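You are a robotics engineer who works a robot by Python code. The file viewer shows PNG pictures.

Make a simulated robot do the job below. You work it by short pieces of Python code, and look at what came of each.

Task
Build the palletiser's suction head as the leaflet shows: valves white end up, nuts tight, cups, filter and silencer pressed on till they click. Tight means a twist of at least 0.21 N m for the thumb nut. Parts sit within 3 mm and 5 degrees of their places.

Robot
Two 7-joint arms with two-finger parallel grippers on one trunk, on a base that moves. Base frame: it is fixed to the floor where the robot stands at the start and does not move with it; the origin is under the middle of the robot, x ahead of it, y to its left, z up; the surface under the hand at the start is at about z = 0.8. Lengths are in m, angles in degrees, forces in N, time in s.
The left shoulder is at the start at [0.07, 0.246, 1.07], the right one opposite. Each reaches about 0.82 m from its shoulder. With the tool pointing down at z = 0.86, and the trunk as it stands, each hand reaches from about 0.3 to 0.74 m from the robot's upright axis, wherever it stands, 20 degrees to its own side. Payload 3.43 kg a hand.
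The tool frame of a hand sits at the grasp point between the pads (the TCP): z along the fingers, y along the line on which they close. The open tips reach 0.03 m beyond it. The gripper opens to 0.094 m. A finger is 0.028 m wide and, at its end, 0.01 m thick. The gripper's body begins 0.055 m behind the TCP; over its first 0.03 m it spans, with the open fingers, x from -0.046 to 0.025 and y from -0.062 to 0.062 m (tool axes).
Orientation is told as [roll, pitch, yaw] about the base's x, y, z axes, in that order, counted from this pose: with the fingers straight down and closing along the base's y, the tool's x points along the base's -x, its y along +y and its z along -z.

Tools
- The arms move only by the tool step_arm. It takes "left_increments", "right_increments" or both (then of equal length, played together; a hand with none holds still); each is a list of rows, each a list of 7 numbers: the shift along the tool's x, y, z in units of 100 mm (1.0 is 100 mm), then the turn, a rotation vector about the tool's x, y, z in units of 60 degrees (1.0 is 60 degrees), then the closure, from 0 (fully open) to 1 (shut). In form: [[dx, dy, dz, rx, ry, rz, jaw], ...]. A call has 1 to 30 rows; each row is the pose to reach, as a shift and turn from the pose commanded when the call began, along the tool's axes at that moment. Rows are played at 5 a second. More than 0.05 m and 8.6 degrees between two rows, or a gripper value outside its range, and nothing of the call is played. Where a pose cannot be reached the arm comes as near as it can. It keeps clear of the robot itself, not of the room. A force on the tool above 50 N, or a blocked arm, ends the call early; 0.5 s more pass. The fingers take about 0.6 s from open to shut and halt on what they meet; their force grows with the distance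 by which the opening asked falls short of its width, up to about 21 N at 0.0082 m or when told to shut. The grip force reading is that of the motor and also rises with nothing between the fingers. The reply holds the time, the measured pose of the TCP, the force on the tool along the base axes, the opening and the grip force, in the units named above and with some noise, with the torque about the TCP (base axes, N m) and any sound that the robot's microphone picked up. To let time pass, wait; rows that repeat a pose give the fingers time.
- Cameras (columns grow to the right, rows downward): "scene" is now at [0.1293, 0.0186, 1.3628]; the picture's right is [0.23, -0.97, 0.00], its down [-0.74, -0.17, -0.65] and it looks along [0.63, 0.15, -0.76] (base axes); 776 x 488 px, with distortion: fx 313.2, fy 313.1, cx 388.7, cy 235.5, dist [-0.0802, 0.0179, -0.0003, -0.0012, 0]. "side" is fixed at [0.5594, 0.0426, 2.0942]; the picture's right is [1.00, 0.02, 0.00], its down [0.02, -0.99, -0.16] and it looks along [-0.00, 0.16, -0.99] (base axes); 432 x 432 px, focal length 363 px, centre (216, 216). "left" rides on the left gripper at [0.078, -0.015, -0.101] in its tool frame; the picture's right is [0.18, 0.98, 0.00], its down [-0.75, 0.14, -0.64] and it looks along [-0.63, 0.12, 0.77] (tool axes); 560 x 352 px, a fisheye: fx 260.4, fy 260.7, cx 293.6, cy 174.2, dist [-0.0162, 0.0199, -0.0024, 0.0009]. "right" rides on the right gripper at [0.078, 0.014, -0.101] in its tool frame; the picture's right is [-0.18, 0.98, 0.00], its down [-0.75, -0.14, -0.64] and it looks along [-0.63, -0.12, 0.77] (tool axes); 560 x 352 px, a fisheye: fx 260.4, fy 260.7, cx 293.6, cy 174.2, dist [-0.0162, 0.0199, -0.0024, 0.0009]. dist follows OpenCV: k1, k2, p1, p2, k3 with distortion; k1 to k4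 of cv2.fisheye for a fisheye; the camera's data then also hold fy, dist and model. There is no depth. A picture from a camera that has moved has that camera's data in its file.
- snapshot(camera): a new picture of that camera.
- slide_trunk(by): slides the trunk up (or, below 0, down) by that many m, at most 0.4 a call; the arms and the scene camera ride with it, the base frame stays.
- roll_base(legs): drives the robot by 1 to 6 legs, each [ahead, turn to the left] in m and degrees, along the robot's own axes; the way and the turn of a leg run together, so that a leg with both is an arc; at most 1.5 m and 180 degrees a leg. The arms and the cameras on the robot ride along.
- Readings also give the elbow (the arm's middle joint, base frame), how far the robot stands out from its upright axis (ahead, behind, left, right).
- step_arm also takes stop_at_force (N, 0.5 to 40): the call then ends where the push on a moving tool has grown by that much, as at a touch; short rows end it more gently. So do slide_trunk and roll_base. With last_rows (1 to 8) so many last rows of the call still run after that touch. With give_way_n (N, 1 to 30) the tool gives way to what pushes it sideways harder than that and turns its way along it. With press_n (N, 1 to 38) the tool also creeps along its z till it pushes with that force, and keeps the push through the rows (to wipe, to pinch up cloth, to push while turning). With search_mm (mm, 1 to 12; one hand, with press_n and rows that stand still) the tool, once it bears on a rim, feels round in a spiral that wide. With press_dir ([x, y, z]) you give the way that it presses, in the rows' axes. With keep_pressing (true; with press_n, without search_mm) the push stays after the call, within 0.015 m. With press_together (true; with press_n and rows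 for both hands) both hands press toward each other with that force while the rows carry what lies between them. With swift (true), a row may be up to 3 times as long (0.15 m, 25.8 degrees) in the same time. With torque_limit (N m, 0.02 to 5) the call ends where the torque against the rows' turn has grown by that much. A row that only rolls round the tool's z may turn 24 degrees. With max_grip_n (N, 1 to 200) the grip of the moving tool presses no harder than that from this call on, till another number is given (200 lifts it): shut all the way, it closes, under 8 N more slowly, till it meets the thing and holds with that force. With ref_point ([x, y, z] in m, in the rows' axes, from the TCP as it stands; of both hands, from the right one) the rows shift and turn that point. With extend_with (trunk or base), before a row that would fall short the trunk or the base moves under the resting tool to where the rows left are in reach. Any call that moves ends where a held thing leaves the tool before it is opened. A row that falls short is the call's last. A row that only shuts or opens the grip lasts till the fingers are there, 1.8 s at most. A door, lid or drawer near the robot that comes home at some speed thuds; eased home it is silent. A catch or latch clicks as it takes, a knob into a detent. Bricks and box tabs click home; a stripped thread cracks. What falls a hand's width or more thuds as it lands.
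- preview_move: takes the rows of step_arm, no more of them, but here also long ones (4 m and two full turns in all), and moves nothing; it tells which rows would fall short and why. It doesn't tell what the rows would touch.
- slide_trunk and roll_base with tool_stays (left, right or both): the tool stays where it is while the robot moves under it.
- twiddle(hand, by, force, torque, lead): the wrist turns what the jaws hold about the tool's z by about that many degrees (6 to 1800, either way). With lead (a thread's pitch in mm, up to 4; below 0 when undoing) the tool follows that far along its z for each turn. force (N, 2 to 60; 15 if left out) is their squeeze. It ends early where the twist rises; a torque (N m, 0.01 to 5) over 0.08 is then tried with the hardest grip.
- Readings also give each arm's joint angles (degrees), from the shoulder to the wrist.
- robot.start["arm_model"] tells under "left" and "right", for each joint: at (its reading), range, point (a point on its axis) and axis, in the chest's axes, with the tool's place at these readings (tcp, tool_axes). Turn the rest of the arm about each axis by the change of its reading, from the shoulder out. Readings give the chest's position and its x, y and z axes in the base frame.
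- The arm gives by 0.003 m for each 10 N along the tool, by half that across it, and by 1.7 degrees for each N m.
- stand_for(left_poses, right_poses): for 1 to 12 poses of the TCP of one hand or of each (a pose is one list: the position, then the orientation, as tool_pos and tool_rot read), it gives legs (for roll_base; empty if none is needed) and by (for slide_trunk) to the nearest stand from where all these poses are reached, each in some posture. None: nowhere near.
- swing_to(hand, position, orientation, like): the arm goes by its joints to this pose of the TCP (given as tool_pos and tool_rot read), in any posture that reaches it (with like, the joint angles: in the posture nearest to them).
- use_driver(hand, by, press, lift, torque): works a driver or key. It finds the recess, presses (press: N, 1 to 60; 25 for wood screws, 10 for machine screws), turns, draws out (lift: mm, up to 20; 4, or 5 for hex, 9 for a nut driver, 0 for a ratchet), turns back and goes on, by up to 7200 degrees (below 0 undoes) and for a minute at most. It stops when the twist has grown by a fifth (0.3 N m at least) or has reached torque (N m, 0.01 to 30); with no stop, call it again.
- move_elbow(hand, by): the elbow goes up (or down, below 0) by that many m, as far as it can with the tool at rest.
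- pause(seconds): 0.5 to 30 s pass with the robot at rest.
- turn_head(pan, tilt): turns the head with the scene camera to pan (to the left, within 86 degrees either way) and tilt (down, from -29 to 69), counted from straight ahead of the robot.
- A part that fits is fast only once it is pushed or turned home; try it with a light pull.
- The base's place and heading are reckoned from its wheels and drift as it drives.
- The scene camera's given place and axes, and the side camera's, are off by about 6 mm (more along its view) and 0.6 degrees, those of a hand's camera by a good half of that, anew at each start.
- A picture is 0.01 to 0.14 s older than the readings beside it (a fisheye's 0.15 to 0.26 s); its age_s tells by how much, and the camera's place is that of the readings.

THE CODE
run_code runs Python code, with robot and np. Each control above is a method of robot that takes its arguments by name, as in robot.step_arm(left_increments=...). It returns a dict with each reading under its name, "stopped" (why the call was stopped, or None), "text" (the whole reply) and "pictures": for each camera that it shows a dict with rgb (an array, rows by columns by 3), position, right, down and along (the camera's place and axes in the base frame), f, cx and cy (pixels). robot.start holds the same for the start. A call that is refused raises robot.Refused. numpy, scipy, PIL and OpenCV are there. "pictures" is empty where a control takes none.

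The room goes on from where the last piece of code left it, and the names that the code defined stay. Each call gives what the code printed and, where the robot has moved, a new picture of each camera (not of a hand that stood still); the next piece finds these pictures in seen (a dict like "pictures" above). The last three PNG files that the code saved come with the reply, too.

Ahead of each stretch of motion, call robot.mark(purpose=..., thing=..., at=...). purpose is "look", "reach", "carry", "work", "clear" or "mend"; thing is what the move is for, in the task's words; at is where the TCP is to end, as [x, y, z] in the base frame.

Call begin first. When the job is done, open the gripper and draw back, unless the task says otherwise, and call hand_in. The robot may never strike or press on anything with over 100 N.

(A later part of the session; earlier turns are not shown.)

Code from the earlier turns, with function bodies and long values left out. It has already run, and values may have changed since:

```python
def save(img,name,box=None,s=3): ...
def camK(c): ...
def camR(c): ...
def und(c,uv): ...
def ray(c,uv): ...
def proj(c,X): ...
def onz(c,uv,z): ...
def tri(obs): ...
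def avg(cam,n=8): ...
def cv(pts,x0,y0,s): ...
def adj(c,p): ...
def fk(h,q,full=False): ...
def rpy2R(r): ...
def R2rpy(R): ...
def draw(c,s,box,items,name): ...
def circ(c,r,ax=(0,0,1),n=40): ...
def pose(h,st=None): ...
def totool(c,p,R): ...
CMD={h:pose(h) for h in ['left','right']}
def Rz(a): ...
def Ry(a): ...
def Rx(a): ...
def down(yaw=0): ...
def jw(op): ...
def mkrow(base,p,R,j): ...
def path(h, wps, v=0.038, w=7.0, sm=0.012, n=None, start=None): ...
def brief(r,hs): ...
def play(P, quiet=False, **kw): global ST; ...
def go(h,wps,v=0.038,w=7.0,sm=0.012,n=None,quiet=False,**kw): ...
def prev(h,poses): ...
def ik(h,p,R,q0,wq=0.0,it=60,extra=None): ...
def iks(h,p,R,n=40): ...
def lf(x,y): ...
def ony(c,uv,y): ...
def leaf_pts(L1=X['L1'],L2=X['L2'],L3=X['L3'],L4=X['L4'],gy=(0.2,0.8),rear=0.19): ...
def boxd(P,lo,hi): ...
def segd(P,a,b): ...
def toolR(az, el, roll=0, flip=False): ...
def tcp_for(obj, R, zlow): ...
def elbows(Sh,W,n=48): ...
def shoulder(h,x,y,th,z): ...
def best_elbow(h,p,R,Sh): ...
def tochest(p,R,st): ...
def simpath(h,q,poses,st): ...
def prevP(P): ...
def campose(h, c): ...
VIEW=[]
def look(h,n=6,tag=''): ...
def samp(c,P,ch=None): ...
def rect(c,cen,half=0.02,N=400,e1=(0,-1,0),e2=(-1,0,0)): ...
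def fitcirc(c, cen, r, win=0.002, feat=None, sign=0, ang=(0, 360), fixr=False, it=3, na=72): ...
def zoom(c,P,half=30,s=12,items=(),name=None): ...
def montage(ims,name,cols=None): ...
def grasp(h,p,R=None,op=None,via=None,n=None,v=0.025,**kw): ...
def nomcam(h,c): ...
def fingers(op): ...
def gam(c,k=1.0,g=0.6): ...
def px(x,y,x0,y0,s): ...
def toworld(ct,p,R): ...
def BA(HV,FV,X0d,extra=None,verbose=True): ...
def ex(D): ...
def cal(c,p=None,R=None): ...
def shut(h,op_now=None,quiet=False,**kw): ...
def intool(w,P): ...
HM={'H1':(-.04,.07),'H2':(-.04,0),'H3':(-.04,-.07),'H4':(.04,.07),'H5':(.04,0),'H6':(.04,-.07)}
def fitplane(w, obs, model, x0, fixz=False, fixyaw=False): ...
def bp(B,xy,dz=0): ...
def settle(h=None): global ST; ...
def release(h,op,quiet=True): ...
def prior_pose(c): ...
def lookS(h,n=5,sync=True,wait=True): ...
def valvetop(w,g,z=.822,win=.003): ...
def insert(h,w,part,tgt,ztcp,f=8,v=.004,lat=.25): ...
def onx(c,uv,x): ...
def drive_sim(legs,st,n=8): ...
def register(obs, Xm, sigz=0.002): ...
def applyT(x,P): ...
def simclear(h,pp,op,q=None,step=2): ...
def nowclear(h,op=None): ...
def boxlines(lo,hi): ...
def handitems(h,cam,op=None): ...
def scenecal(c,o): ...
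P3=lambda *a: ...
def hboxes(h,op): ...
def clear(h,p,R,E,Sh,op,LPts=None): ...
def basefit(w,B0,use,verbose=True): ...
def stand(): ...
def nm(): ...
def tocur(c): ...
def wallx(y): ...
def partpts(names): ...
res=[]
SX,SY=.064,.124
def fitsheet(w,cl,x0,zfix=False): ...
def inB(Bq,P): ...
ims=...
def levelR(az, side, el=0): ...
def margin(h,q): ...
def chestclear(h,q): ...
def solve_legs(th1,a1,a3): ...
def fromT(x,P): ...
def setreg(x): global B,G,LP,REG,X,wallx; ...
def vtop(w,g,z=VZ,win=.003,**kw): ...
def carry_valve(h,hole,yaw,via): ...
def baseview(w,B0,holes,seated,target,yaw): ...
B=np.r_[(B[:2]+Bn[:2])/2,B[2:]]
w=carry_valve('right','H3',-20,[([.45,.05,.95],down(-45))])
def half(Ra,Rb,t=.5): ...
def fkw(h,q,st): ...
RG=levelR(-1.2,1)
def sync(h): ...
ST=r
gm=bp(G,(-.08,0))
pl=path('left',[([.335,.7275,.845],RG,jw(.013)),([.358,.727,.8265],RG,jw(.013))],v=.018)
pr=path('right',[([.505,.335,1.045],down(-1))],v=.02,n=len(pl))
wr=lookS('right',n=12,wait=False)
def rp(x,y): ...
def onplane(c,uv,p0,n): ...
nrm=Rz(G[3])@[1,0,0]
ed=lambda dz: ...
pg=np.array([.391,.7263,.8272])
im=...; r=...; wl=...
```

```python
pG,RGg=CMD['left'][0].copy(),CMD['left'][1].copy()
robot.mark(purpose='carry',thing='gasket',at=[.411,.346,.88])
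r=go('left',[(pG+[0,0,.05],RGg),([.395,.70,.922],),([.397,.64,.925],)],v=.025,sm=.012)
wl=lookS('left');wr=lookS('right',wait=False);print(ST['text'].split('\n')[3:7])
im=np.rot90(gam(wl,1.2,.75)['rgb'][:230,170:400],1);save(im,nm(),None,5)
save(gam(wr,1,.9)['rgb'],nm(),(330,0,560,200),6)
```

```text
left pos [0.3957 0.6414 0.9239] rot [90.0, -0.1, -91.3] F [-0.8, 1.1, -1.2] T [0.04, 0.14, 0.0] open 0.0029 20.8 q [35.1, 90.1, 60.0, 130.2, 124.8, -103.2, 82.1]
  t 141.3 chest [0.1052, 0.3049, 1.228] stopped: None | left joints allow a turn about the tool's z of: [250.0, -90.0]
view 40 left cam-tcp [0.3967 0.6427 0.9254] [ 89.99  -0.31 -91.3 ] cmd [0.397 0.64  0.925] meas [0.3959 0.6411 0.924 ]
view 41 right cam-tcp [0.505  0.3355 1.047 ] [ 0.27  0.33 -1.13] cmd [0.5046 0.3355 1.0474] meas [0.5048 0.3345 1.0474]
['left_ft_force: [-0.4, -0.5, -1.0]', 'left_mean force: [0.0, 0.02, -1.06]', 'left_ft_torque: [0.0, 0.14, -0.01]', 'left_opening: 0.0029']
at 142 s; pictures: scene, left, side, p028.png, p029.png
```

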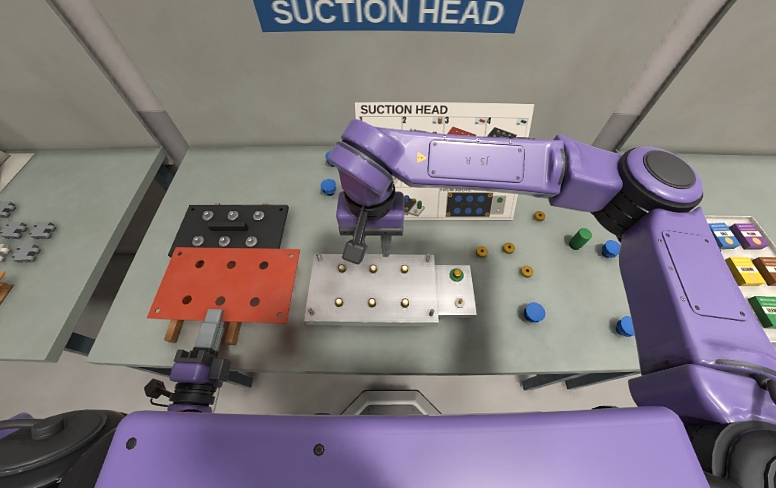

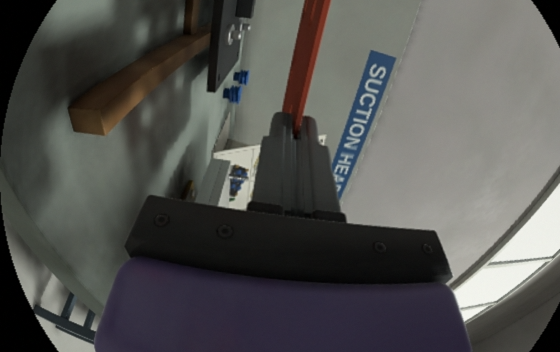

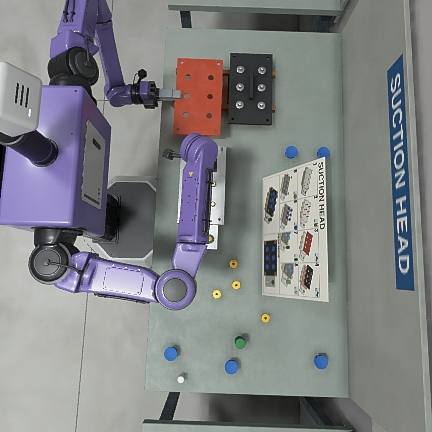

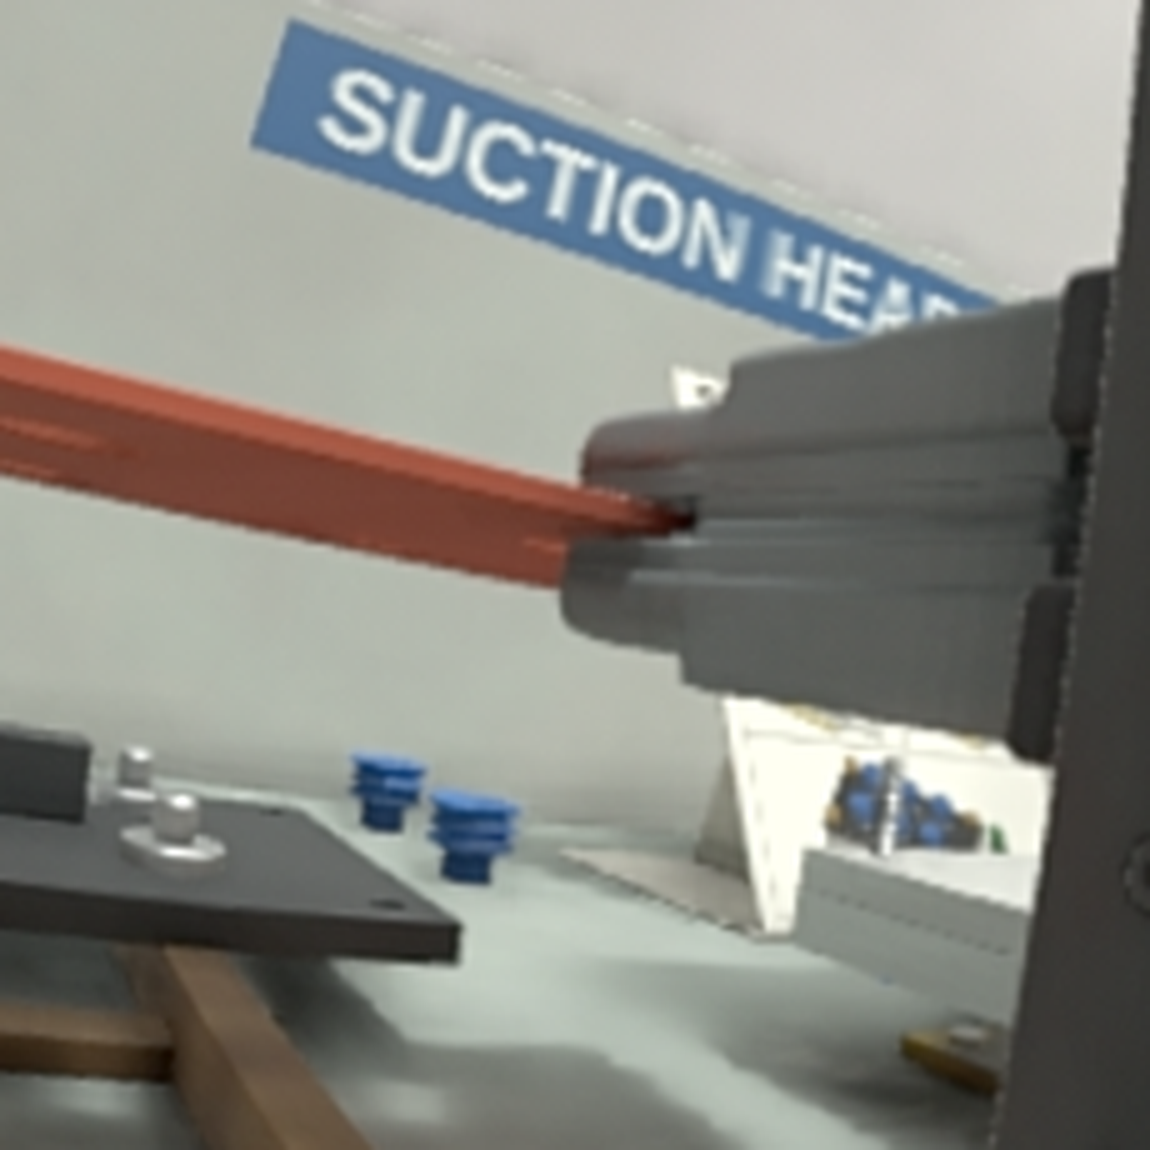

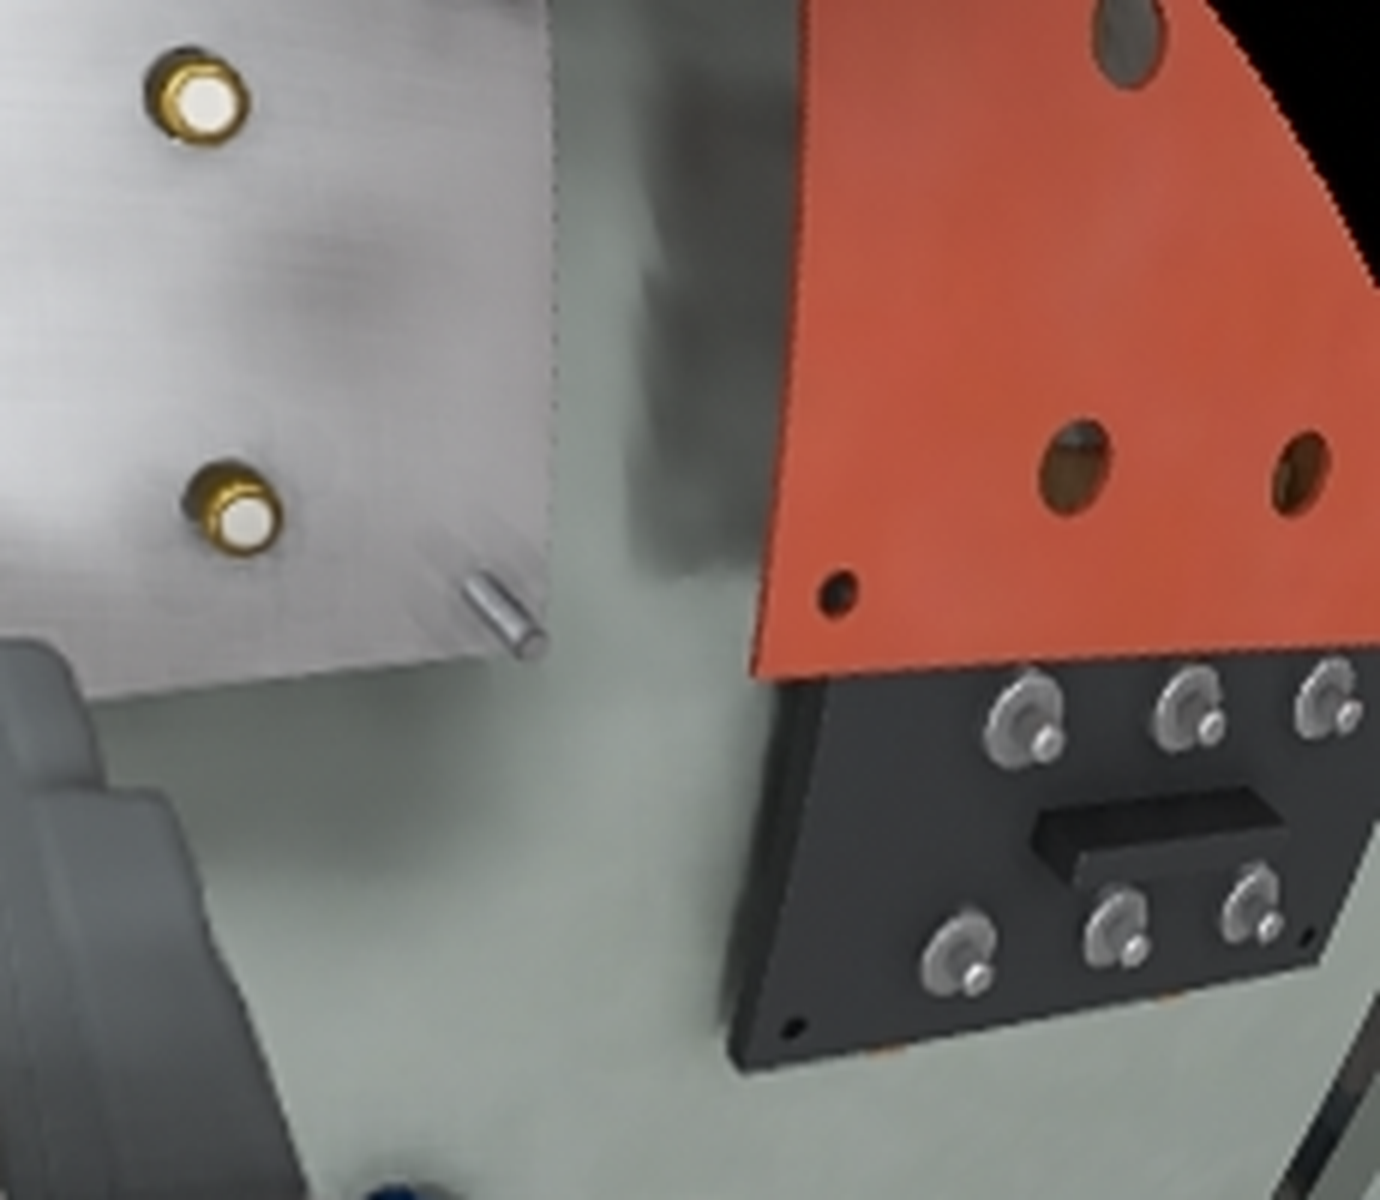

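```python
from PIL import Image
sc=robot.snapshot(camera='scene'); 
print(sc.keys())
def snap(cam):
    r=robot.snapshot(camera=cam); return r['pictures'][cam] if 'pictures' in r else r
a=snap('scene'); b=snap('side')
save(a['rgb'],nm(),None,2); save(b['rgb'],nm(),None,2)
w38=VIEW[38]; print(w38.keys()); save(w38['rgb'],nm(),None,2)
```

```text
dict_keys(['stopped', 'text', 'taken', 'pictures'])
dict_keys(['position', 'right', 'down', 'along', 'f', 'cx', 'cy', 'fy', 'dist', 'model', 'age_s', 'rgb', 'tcp', 'R', 'cmd', 'meas', 'h', 'tag', 'open', 'settled'])
at 142 s; pictures: p030.png, p031.png, p032.png
```

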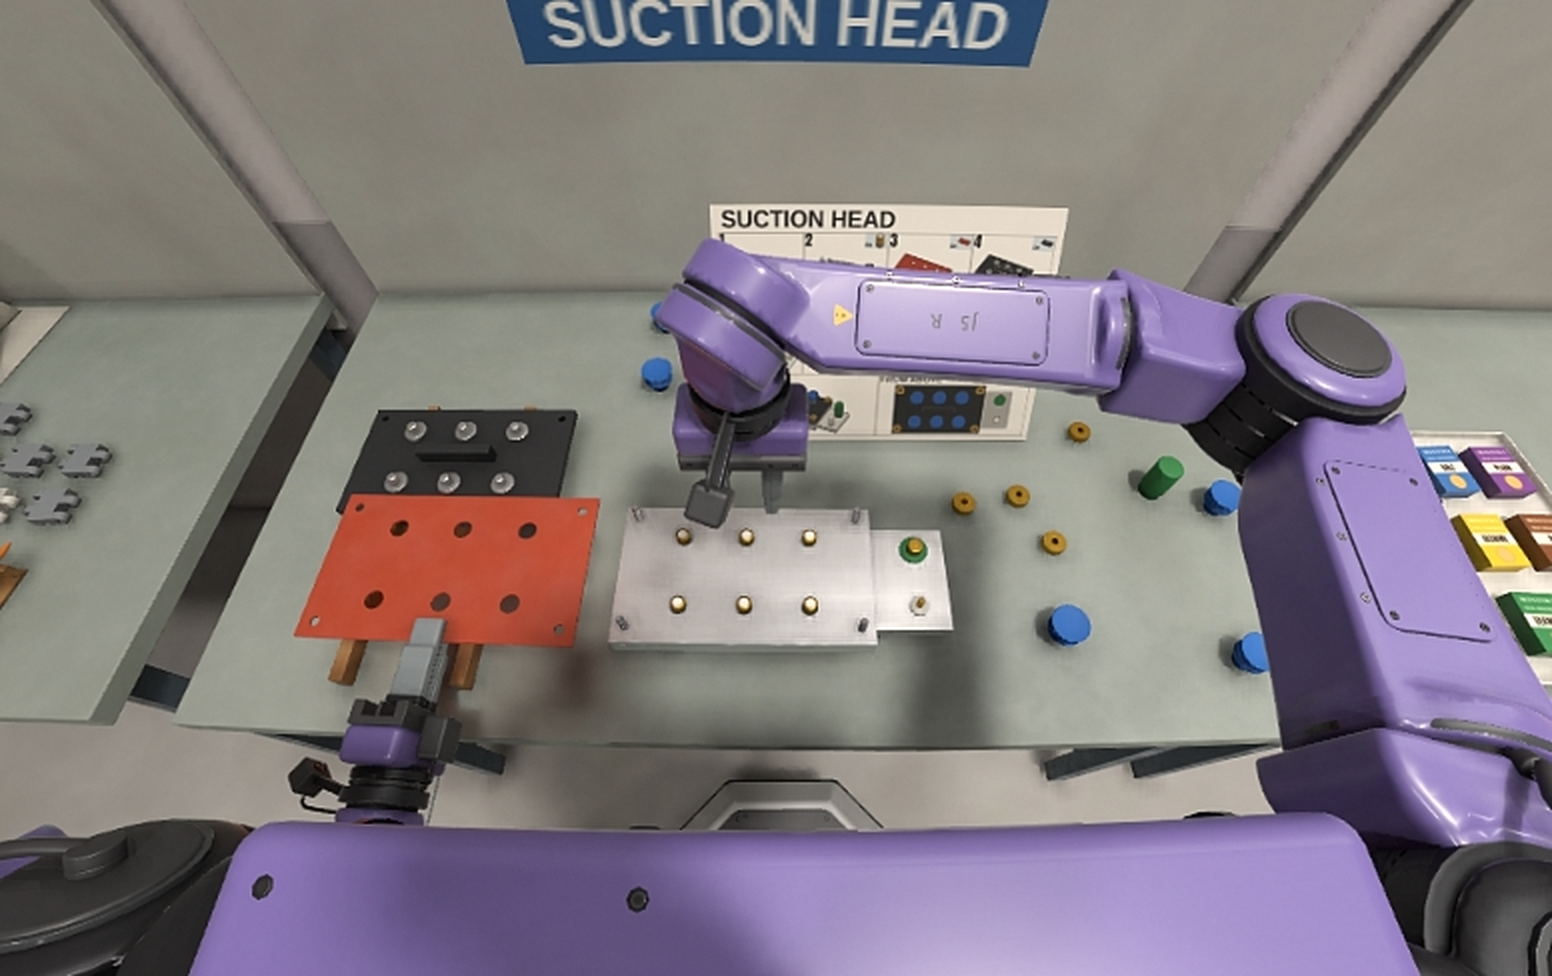

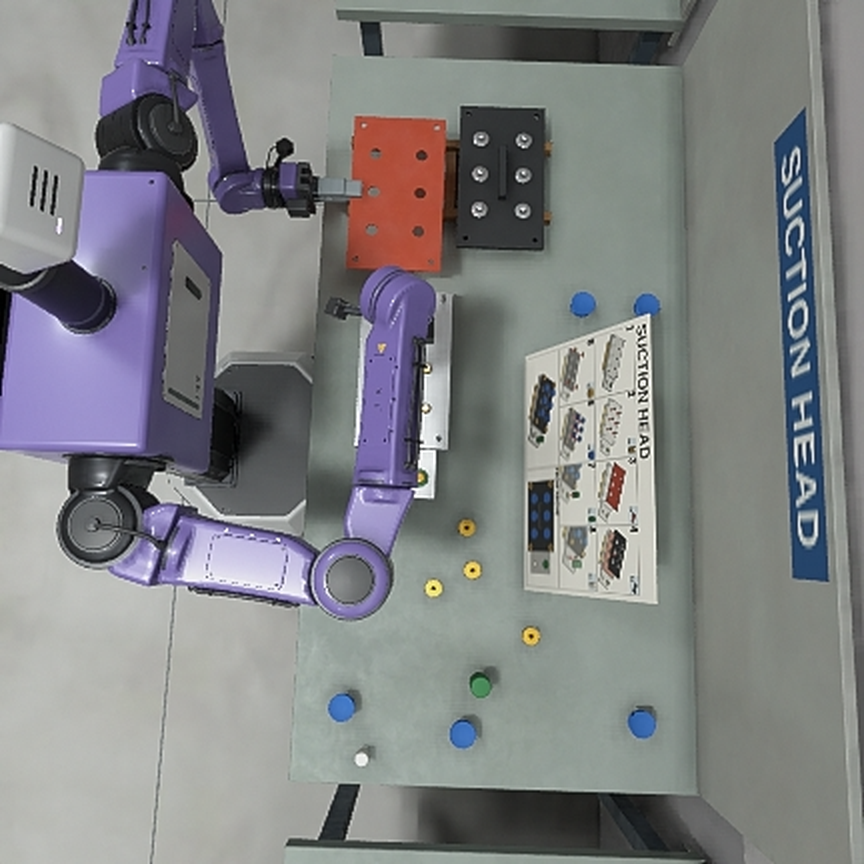

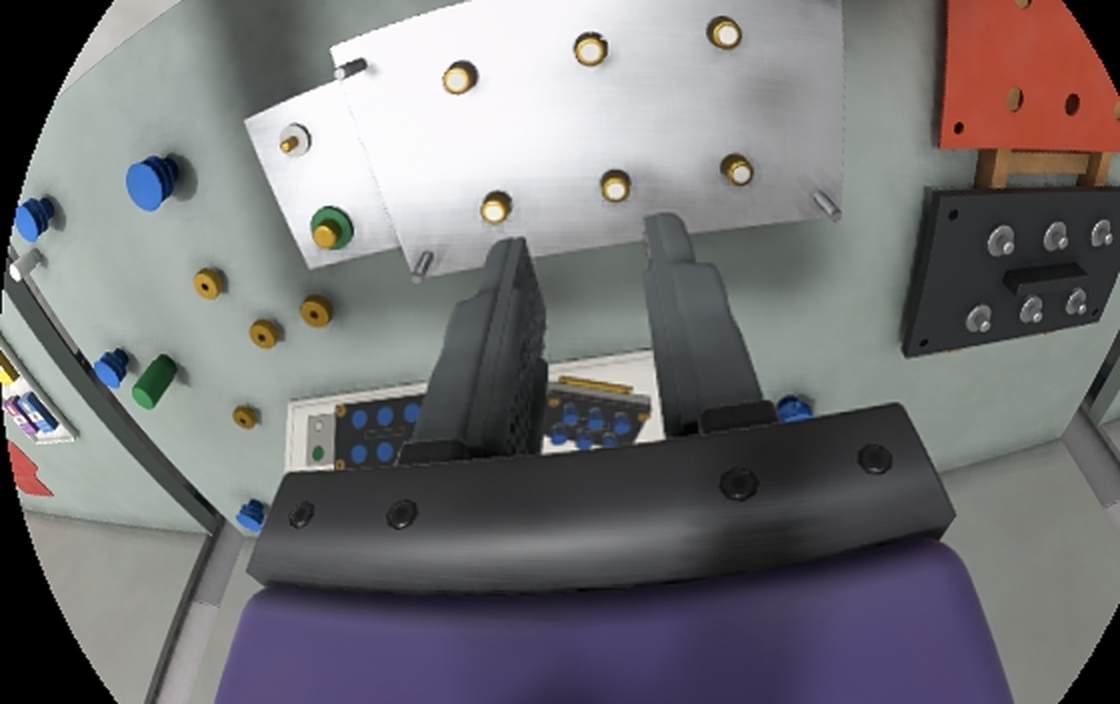

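```python
pL,RL=CMD['left']
tg=np.array([0.4115,0.3459,0.906])
robot.mark(purpose='carry',thing='gasket',at=[0.4115,0.3459,0.879])
wps=[(np.array([0.402,0.53,0.923]),RG,1.0),(np.array([0.4115,0.375,0.918]),RG,1.0),(tg,RG,1.0)]
pp=path('left',wps,v=0.03)
print(len(pp))
print(prevP({'left':pp}))
```

```text
12
every row is in reach
{'stopped': None, 'text': 'every row is in reach', 'every row is in reach': '', 'pictures': {}}
at 142 s; pictures: scene, side
```

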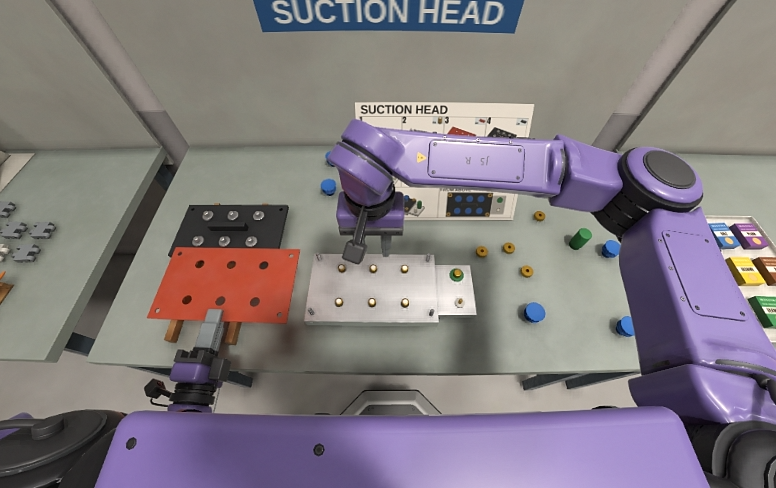

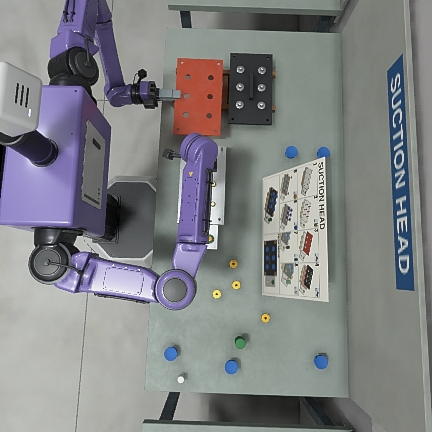

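```python
wb=lookS('right',n=8,sync=False,wait=False)
obs={}
for k in HM:
    g=bp(B,HM[k],0.0124)
    try:
        c,r_,e=fitcirc(wb,g,0.0055,win=0.003)
        print(k,np.round(c-g,4),r_,e)
    except Exception as ex: print(k,ex)
    print(vtop(wb,g,z=g[2]))
ims=[zoom(wb,bp(B,HM[k],0.0124),half=16,s=10,items=[circ(bp(B,HM[k],0.0124),0.0055)]) for k in HM]
montage(ims,nm(),3)
```

```text
view 42 right cam-tcp [0.505  0.3355 1.047 ] [ 0.27  0.33 -1.13] cmd [0.5049 0.335  1.0472] meas [0.5048 0.3345 1.0474]
H1 [-0.0001 -0.0019  0.    ] 0.006017621114880325 0.00014413649700193424
valve [0.4637 0.414  0.8766] [0.4635 0.4137 0.8766] 0.00489 7e-05 3e-05
(array([0.4637, 0.414 , 0.8766]), array([0.4635, 0.4137, 0.8766]))
H2 [-0.0001 -0.0008  0.    ] 0.006097402517203396 0.00014695337431680988
valve [0.4611 0.3439 0.8766] [0.4622 0.3442 0.8766] 0.00592 0.00013 4e-05
(array([0.4611, 0.3439, 0.8766]), array([0.4622, 0.3442, 0.8766]))
H3 [ 0.0013 -0.0005  0.    ] 0.007188921068461153 0.00022019461568199941
valve [0.4602 0.2751 0.8766] [0.4607 0.2747 0.8766] 0.0061 0.00012 4e-05
(array([0.4602, 0.2751, 0.8766]), array([0.4607, 0.2747, 0.8766]))
H4 [-0.0002  0.0007  0.    ] 0.004931737070840315 7.61336884131727e-05
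valve [0.5426 0.4138 0.8766] [0.542  0.4134 0.8766] 0.00492 7e-05 4e-05
(array([0.5426, 0.4138, 0.8766]), array([0.542 , 0.4134, 0.8766]))
H5 [-0.0012 -0.002   0.    ] 0.006509153627504634 0.00018620609956710536
valve [0.5415 0.3425 0.8766] [0.5406 0.3425 0.8766] 0.00486 0.00013 3e-05
(array([0.5415, 0.3425, 0.8766]), array([0.5406, 0.3425, 0.8766]))
H6 [-0.0009 -0.0003  0.    ] 0.005928606663559747 0.00015091881178485374
valve [0.5396 0.2729 0.8766] [0.5395 0.2728 0.8766] 0.00526 0.00016 5e-05
(array([0.5396, 0.2729, 0.8766]), array([0.5395, 0.2728, 0.8766]))
Traceback (most recent call last):
  File "code84", line 10, in <module>
    ims=[zoom(wb,bp(B,HM[k],0.0124),half=16,s=10,items=[circ(bp(B,HM[k],0.0124),0.0055)]) for k in HM]
         ~~~~^^^^^^^^^^^^^^^^^^^^^^^^^^^^^^^^^^^^^^^^^^^^^^^^^^^^^^^^^^^^^^^^^^^^^^^^^^^^
  File "code16", line 26, in zoom
    draw(c,s,box,list(items),name or '_t.png')
    ~~~~^^^^^^^^^^^^^^^^^^^^^^^^^^^^^^^^^^^^^^
  File "code5", line 18, in draw
    for pts,col,kind in items:
        ^^^^^^^^^^^^
ValueError: too many values to unpack (expected 3)
at 142 s; pictures: none, as the robot has not moved
```

```python
obsB={}
import io,contextlib
for k in HM:
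    g=bp(B,HM[k],0.0124)
    with contextlib.redirect_stdout(io.StringIO()):
        c1,c2=vtop(wb,g,z=g[2])
    obsB[k]=proj(wb,c2)
print(obsB)
xb,res=fitplane(wb,obsB,HM,[B[0],B[1],0.8766,B[3]])
print(np.round(xb,4),res)
xb2,res=fitplane(wb,obsB,HM,[B[0],B[1],0.8766,B[3]],fixz=True)
print(np.round(xb2,4),res)
r=play({'left':pp})
w=lookS('right',n=8,sync=False)
save(w['rgb'],nm(),None,2)
print(pose('left'))
```

```text
{'H1': array([[363.6987,  16.752 ]]), 'H2': array([[295.0746,  25.0971]]), 'H3': array([[228.1445,  39.6373]]), 'H4': array([[370.3002,  86.1951]]), 'H5': array([[307.6509,  94.3608]]), 'H6': array([[246.8564, 105.478 ]])}
Traceback (most recent call last):
  File "code86", line 9, in <module>
    xb,res=fitplane(wb,obsB,HM,[B[0],B[1],0.8766,B[3]])
           ~~~~~~~~^^^^^^^^^^^^^^^^^^^^^^^^^^^^^^^^^^^^
  File "code24", line 7, in fitplane
    o=least_squares(f,x0);return o.x,np.round(o.fun[:-2]*0.2,2)
  File "code24", line 6, in f
    def f(x): return np.r_[(proj(w,Pm@Rz(x[3]).T+x[:3])-uv).ravel()/0.2,(x[2]-x0[2])/(1e-5 if fixz else .002),(x[3]-x0[3])/(1e-3 if fixyaw else 0.5)]
                            ~~~~~~~~~~~~~~~~~~~~~~~~~~~^~~
ValueError: operands could not be broadcast together with shapes (6,2) (4,2)
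at 142 s; pictures: none, as the robot has not moved
```

```python
from scipy.optimize import least_squares
def fitP(w,obs,model,x0,sz=0.002,syaw=2.0,tilt=False,stilt=3.0):
    ns=[n for n in obs]
    Pm_=np.array([list(model[n])+[0]*(3-len(model[n])) for n in ns],float)
    uv_=np.array([np.ravel(obs[n]) for n in ns])
    x0=np.r_[np.array(x0,float)[:4],0,0]
    def RR(x): return Rz(x[3])@Ry(x[5])@Rx(x[4])
    def f(x):
        s=stilt if tilt else 1e-3
        return np.r_[(proj(w,Pm_@RR(x).T+x[:3])-uv_).ravel()/0.2,(x[2]-x0[2])/sz,(x[3]-x0[3])/syaw,x[4]/s,x[5]/s]
    o=least_squares(f,x0,x_scale=[.001,.001,.001,.3,.3,.3])
    return o.x,np.round(o.fun[:-4].reshape(-1,2)*0.2,2)
print(Rz(90).round(2))
xb,res=fitP(wb,obsB,HM,[B[0],B[1],0.8766,B[3]],sz=0.005)
print(np.round(xb,4),res)
xb2,res=fitP(wb,obsB,HM,[B[0],B[1],0.8766,B[3]],sz=1e-5)
print(np.round(xb2,4),res)
xb3,res=fitP(wb,obsB,HM,[B[0],B[1],0.8766,B[3]],sz=0.005,tilt=True)
print(np.round(xb3,4),res)
```

```text
[[ 0. -1.  0.]
 [ 1.  0.  0.]
 [ 0.  0.  1.]]
[ 0.502   0.3435  0.8748 -1.0331  0.      0.    ] [[ 0.05 -0.46]
 [-0.02 -0.4 ]
 [-0.04 -0.21]
 [-0.88  0.47]
 [ 0.34  0.4 ]
 [ 0.53  0.21]]
[ 0.5015  0.3435  0.8766 -1.0303  0.      0.    ] [[ 0.48 -0.71]
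 [-0.06 -0.61]
 [-0.54 -0.29]
 [-0.46  0.68]
 [ 0.39  0.66]
 [ 0.2   0.54]]
[ 0.502   0.3435  0.875  -0.9927  0.2469  0.7155] [[ 0.23 -0.4 ]
 [-0.08 -0.31]
 [-0.19 -0.08]
 [-0.89  0.44]
 [ 0.32  0.31]
 [ 0.6   0.03]]
at 142 s; pictures: none, as the robot has not moved
```

```python
Bq=np.array([0.502,0.3435,0.8624,-1.1])
ims=[]
for sx,sy in [(-1,-1),(1,-1),(1,1)]:
    p0=bp(Bq,(sx*SX,sy*SY),0); p1=bp(Bq,(sx*SX,sy*SY),0.030)
    ims.append(zoom(wb,(p0+p1)/2,half=18,s=14,items=[(circ(p0,0.004),(255,0,0),'l'),(circ(p1,0.003),(0,255,0),'l')]))
for sx,sy in [(-1,-1),(1,-1),(1,1)]:
    p0=bp(Bq,(sx*.08,sy*.14),0)
    L=np.array([bp(Bq,(sx*.06,sy*.14),0),p0,bp(Bq,(sx*.08,sy*.12),0)])
    ims.append(zoom(wb,p0,half=18,s=14,items=[(L,(255,0,0),'l')]))
montage(ims,nm(),3)
```

```text
Traceback (most recent call last):
  File "code88", line 10, in <module>
    montage(ims,nm(),3)
    ~~~~~~~^^^^^^^^^^^^
  File "code16", line 31, in montage
    cols=cols or len(ims);H=max(i.shape[0] for i in ims);W=max(i.shape[1] for i in ims);rows=int(np.ceil(len(ims)/cols))
                            ~~~^^^^^^^^^^^^^^^^^^^^^^^^^
  File "code16", line 31, in <genexpr>
    cols=cols or len(ims);H=max(i.shape[0] for i in ims);W=max(i.shape[1] for i in ims);rows=int(np.ceil(len(ims)/cols))
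                                ^^^^^^^
AttributeError: 'tuple' object has no attribute 'shape'
at 142 s; pictures: none, as the robot has not moved
```

```python
print([type(t) for t in ims[0]], ims[0][1:])
montage([i[0] for i in ims],nm(),3)
```

```text
[<class 'numpy.ndarray'>, <class 'tuple'>] ((156, 15, 192, 51),)
at 142 s; pictures: p034.png
```

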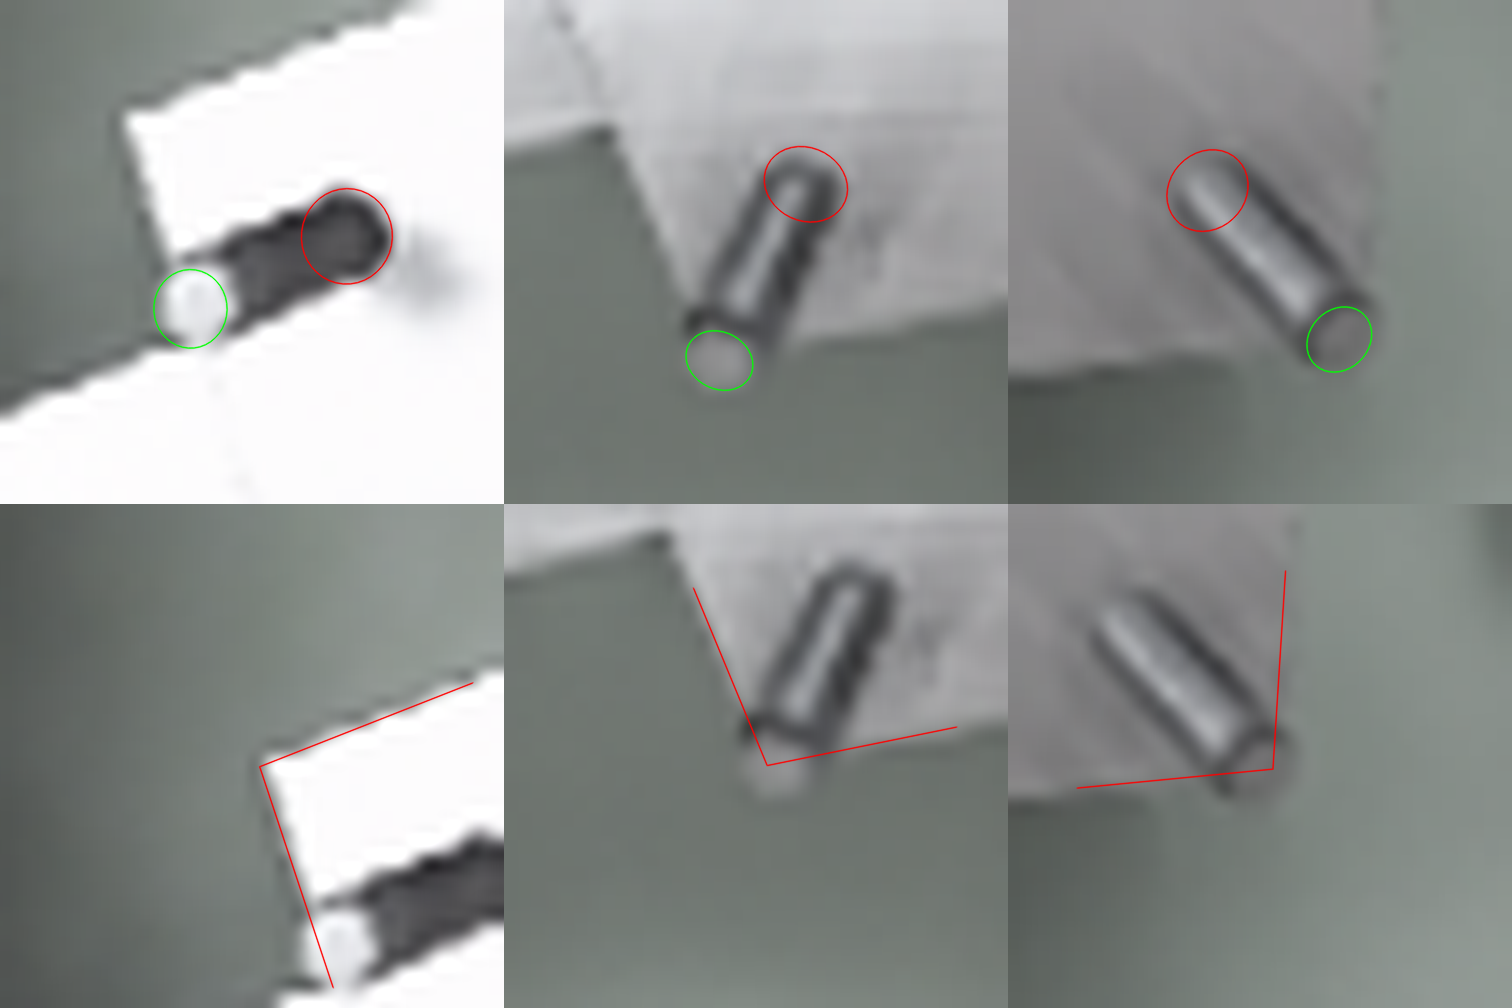

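```python
def Z(*a,**k): return zoom(*a,**k)[0]
r=play({'left':pp})
w=lookS('right',n=8,sync=False)
save(w['rgb'],nm(),None,2)
print(pose('left'),CMD['left'][0])
```

```text
left pos [0.4104 0.3438 0.9047] rot [90.0, -0.1, -91.3] F [0.2, -0.3, -1.5] T [0.03, 0.11, 0.02] open 0.0029 21.1 q [18.3, 31.2, 80.3, 116.0, 143.7, -118.0, 47.3]
  t 144.7 chest [0.105, 0.3046, 1.2278] stopped: None | left joints allow a turn about the tool's z of: [230.0, -140.0]
view 43 right cam-tcp [0.5053 0.334  1.0481] [ 0.27  0.3  -1.17] cmd [0.5049 0.335  1.0472] meas [0.5042 0.3336 1.0465]
(array([0.4104, 0.3437, 0.9047]), array([[ 0.0227,  0.    ,  0.9997],
       [ 0.9997,  0.0017, -0.0227],
       [-0.0017,  1.    , -0.    ]])) [0.4115 0.3459 0.906 ]
at 145 s; pictures: scene, left, side, p035.png
```

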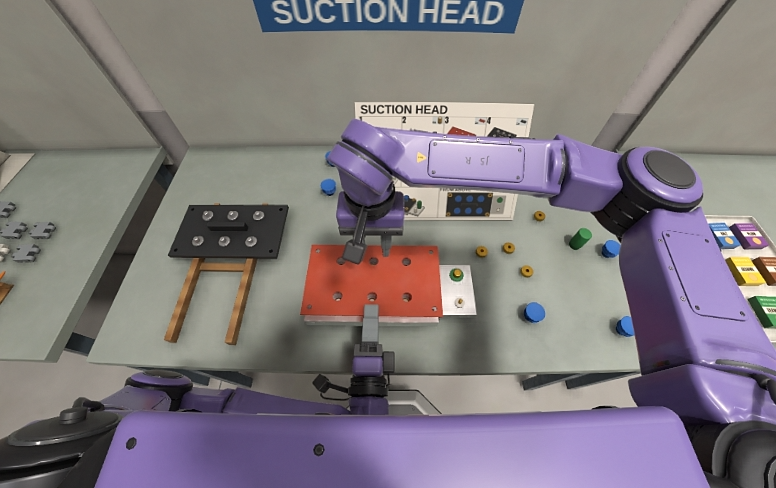

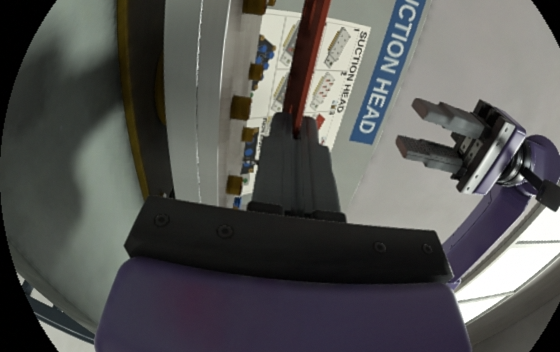

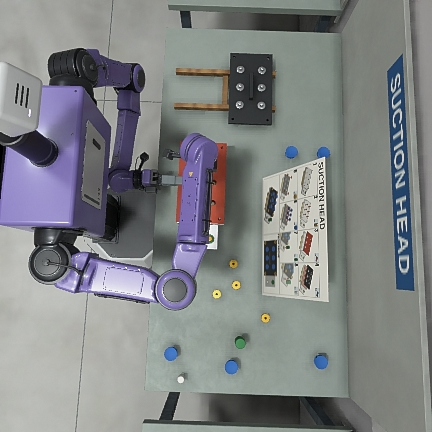

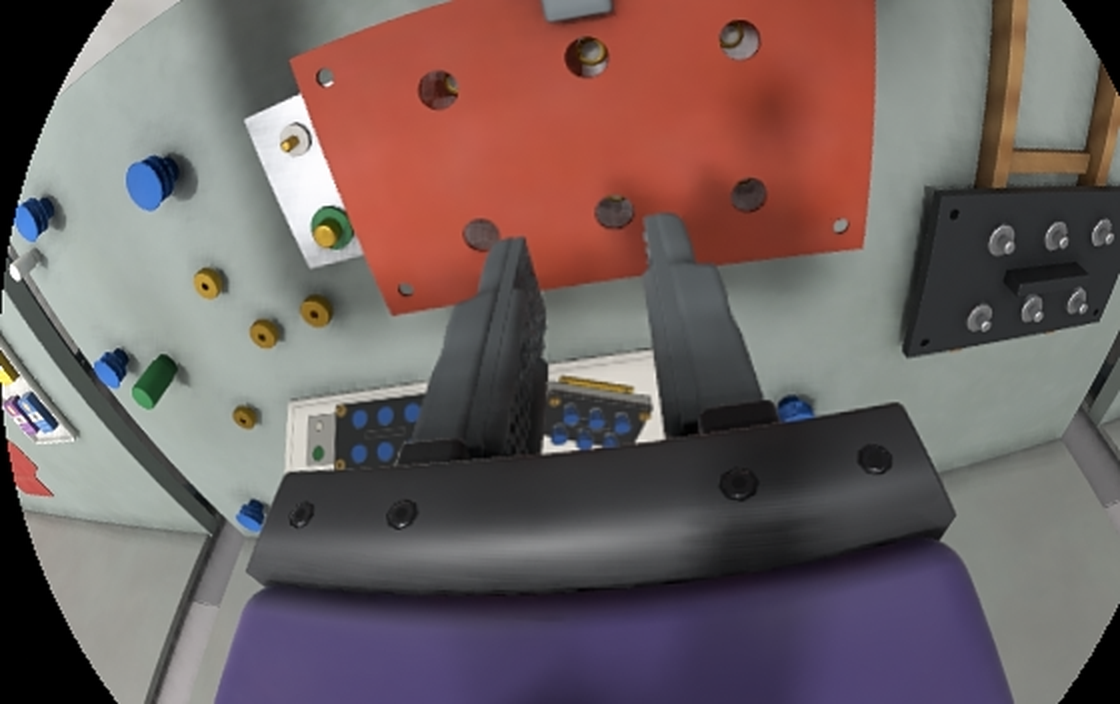

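```python
import cv2
def shiftof(a,b,box):
    x0,y0,x1,y1=box
    A=a['rgb'][y0:y1,x0:x1].astype(np.float32).mean(2);Bb=b['rgb'][y0:y1,x0:x1].astype(np.float32).mean(2)
    M=np.eye(2,3,dtype=np.float32)
    cc,M=cv2.findTransformECC(A,Bb,M,cv2.MOTION_TRANSLATION,(cv2.TERM_CRITERIA_EPS|cv2.TERM_CRITERIA_COUNT,100,1e-6),None,1)
    return M[:,2]
print(shiftof(wb,w,(55,70,140,180)),shiftof(wb,w,(470,100,550,165)))
def same(wref,w):
    d=dict(wref);d['rgb']=w['rgb'];return d
wg=same(wb,w)
GMM=dict(HM); GMM.update({'s1':(-SX,SY),'s2':(SX,SY),'s3':(-SX,-SY),'s4':(SX,-SY)})
def gasketfit(wg,Gq,keys=('H1','H2','H3','H4','H5','s2','s3','s4'),show=True):
    obs={}
    for it in range(2):
        for k in keys:
            g=bp(Gq,GMM[k],0); rr=0.0094 if k[0]=='H' else 0.0047
            c,r_,e=fitcirc(wg,g,rr,win=0.003 if it==0 else 0.0015,feat=(1,-1,0),sign=0)
            obs[k]=proj(wg,c)
            if it==1: print(k,np.round(c-g,4),round(r_,4),round(e,5))
        x,res=fitP(wg,obs,GMM,Gq,sz=0.005,tilt=True)
        Gq=x[:4]
    print(np.round(x,4),res.ravel())
    x2,res=fitP(wg,obs,GMM,Gq,sz=0.005)
    print(np.round(x2,4),res.ravel())
    if show: montage([Z(wg,bp(x2,GMM[k],0),half=16,s=10,items=[(circ(bp(x2,GMM[k],0),0.0094 if k[0]=='H' else 0.0047),(0,255,0),'l')]) for k in keys],nm(),4)
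    return x,x2,obs
xg,xg2,og=gasketfit(wg,np.array([0.501,0.3425,0.905,-1.2]))
```

```text
[-0.0112 -0.0856] [ 0.0732 -0.0565]
H1 [-0. -0.  0.] 0.0095 8e-05
H2 [ 0. -0.  0.] 0.0096 4e-05
H3 [ 0.     -0.0002  0.    ] 0.0096 7e-05
H4 [-0.     -0.0001  0.    ] 0.0094 0.0001
H5 [0. 0. 0.] 0.0096 7e-05
s2 [-0.0003 -0.0001  0.    ] 0.0043 0.00012
s3 [ 0.0001 -0.      0.    ] 0.0046 9e-05
s4 [ 0.0002 -0.0004  0.    ] 0.0042 0.00015
[ 0.5013  0.3412  0.904  -1.4728 -0.1695 -0.0974] [-0.06 -0.01 -0.   -0.04  0.11 -0.04  0.01 -0.02 -0.04 -0.01 -0.03  0.11 -0.13 -0.03  0.15  0.05]
[ 0.5013  0.3411  0.9041 -1.4448 -0.     -0.    ] [-0.05 -0.02 -0.09 -0.03  0.05 -0.02  0.03  0.01 -0.08 -0.02  0.07  0.18 -0.11 -0.    0.24 -0.12]
at 145 s; pictures: p036.png
```

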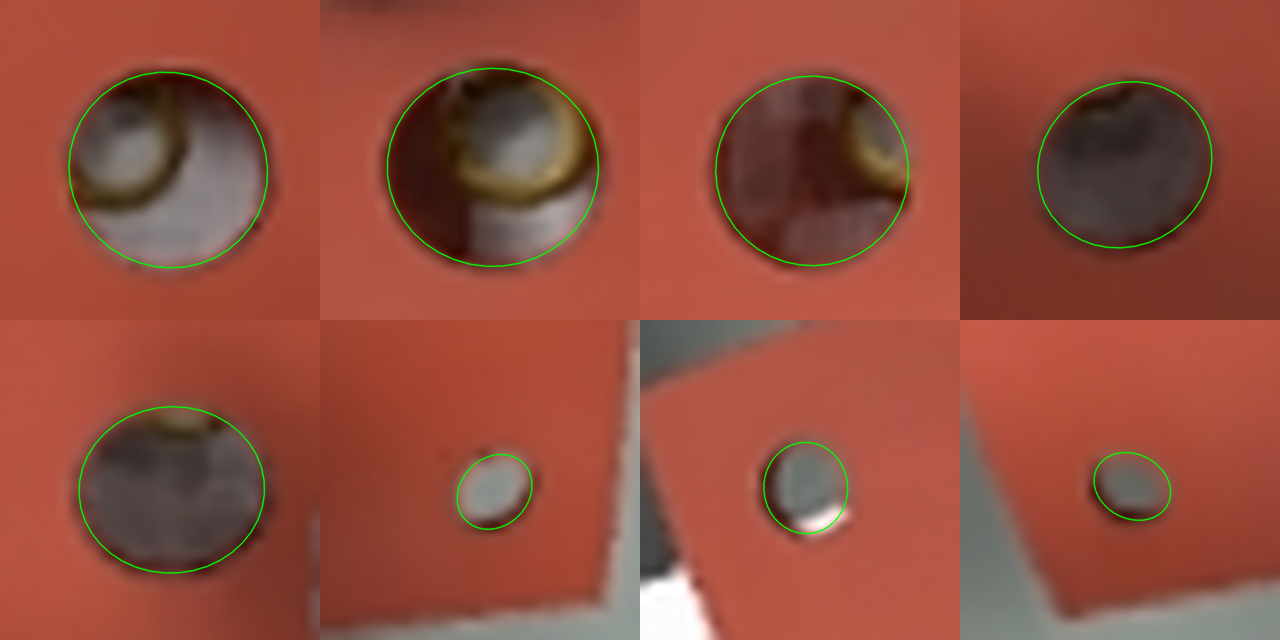

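```python
Bq=np.array([0.502,0.3436,0.8624,-1.15])
def corr(h,G,T,dz):
    p,R=CMD[h]; dR=Rz(T[3]-G[3]); c=np.array([G[0],G[1],p[2]])
    p2=dR@(p-c)+np.array([T[0],T[1],p[2]+dz])
    return p2,dR@R
p2,R2=corr('left',xg2,Bq,-0.006)
print(p2-CMD['left'][0])
r=go('left',[(p2,R2,1.0)],n=3)
w=lookS('right',n=8,sync=False); wg=same(wb,w)
print(shiftof(wb,w,(55,70,140,180)),shiftof(wb,w,(470,100,550,165)))
xg,xg2,og=gasketfit(wg,np.array([0.502,0.3435,0.898,-1.2]))
```

```text
[ 0.0007  0.002  -0.006 ]
left pos [0.4128 0.3468 0.8997] rot [90.3, -0.1, -90.7] F [0.3, 0.2, -1.9] T [0.0, 0.14, -0.01] open 0.0029 21.1 q [17.8, 31.3, 80.7, 114.9, 143.3, -117.9, 48.2]
  t 146.2 chest [0.1052, 0.3046, 1.2278] stopped: None | left joints allow a turn about the tool's z of: [230.0, -140.0]
view 44 right cam-tcp [0.5053 0.334  1.0481] [ 0.27  0.3  -1.17] cmd [0.5049 0.335  1.0472] meas [0.5043 0.3337 1.0465]
[ 0.0601 -0.0207] [ 0.0714 -0.081 ]
H1 [-0.0001 -0.0001  0.    ] 0.0095 8e-05
H2 [0.     0.0001 0.    ] 0.0096 6e-05
H3 [ 0.     -0.0001  0.    ] 0.0096 0.0001
H4 [0.0001 0.0001 0.    ] 0.0095 8e-05
H5 [ 0.0001 -0.      0.    ] 0.0095 8e-05
s2 [-0.0001  0.      0.    ] 0.0042 0.0002
s3 [0.0001 0.0001 0.    ] 0.0046 8e-05
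s4 [ 0.0002 -0.0005  0.    ] 0.0041 0.00012
[ 0.5028  0.3448  0.8986 -0.9924 -0.1469 -0.3124] [ 0.04  0.03 -0.1  -0.05  0.09 -0.03 -0.07 -0.08  0.    0.01 -0.02  0.11 -0.1  -0.07  0.16  0.09]
[ 0.5028  0.3448  0.8987 -0.9794 -0.     -0.    ] [ 0.15  0.07 -0.14 -0.01  0.01  0.02 -0.06 -0.06 -0.02 -0.03  0.01  0.12 -0.2  -0.    0.28 -0.15]
at 147 s; pictures: scene, left, side, p037.png
```

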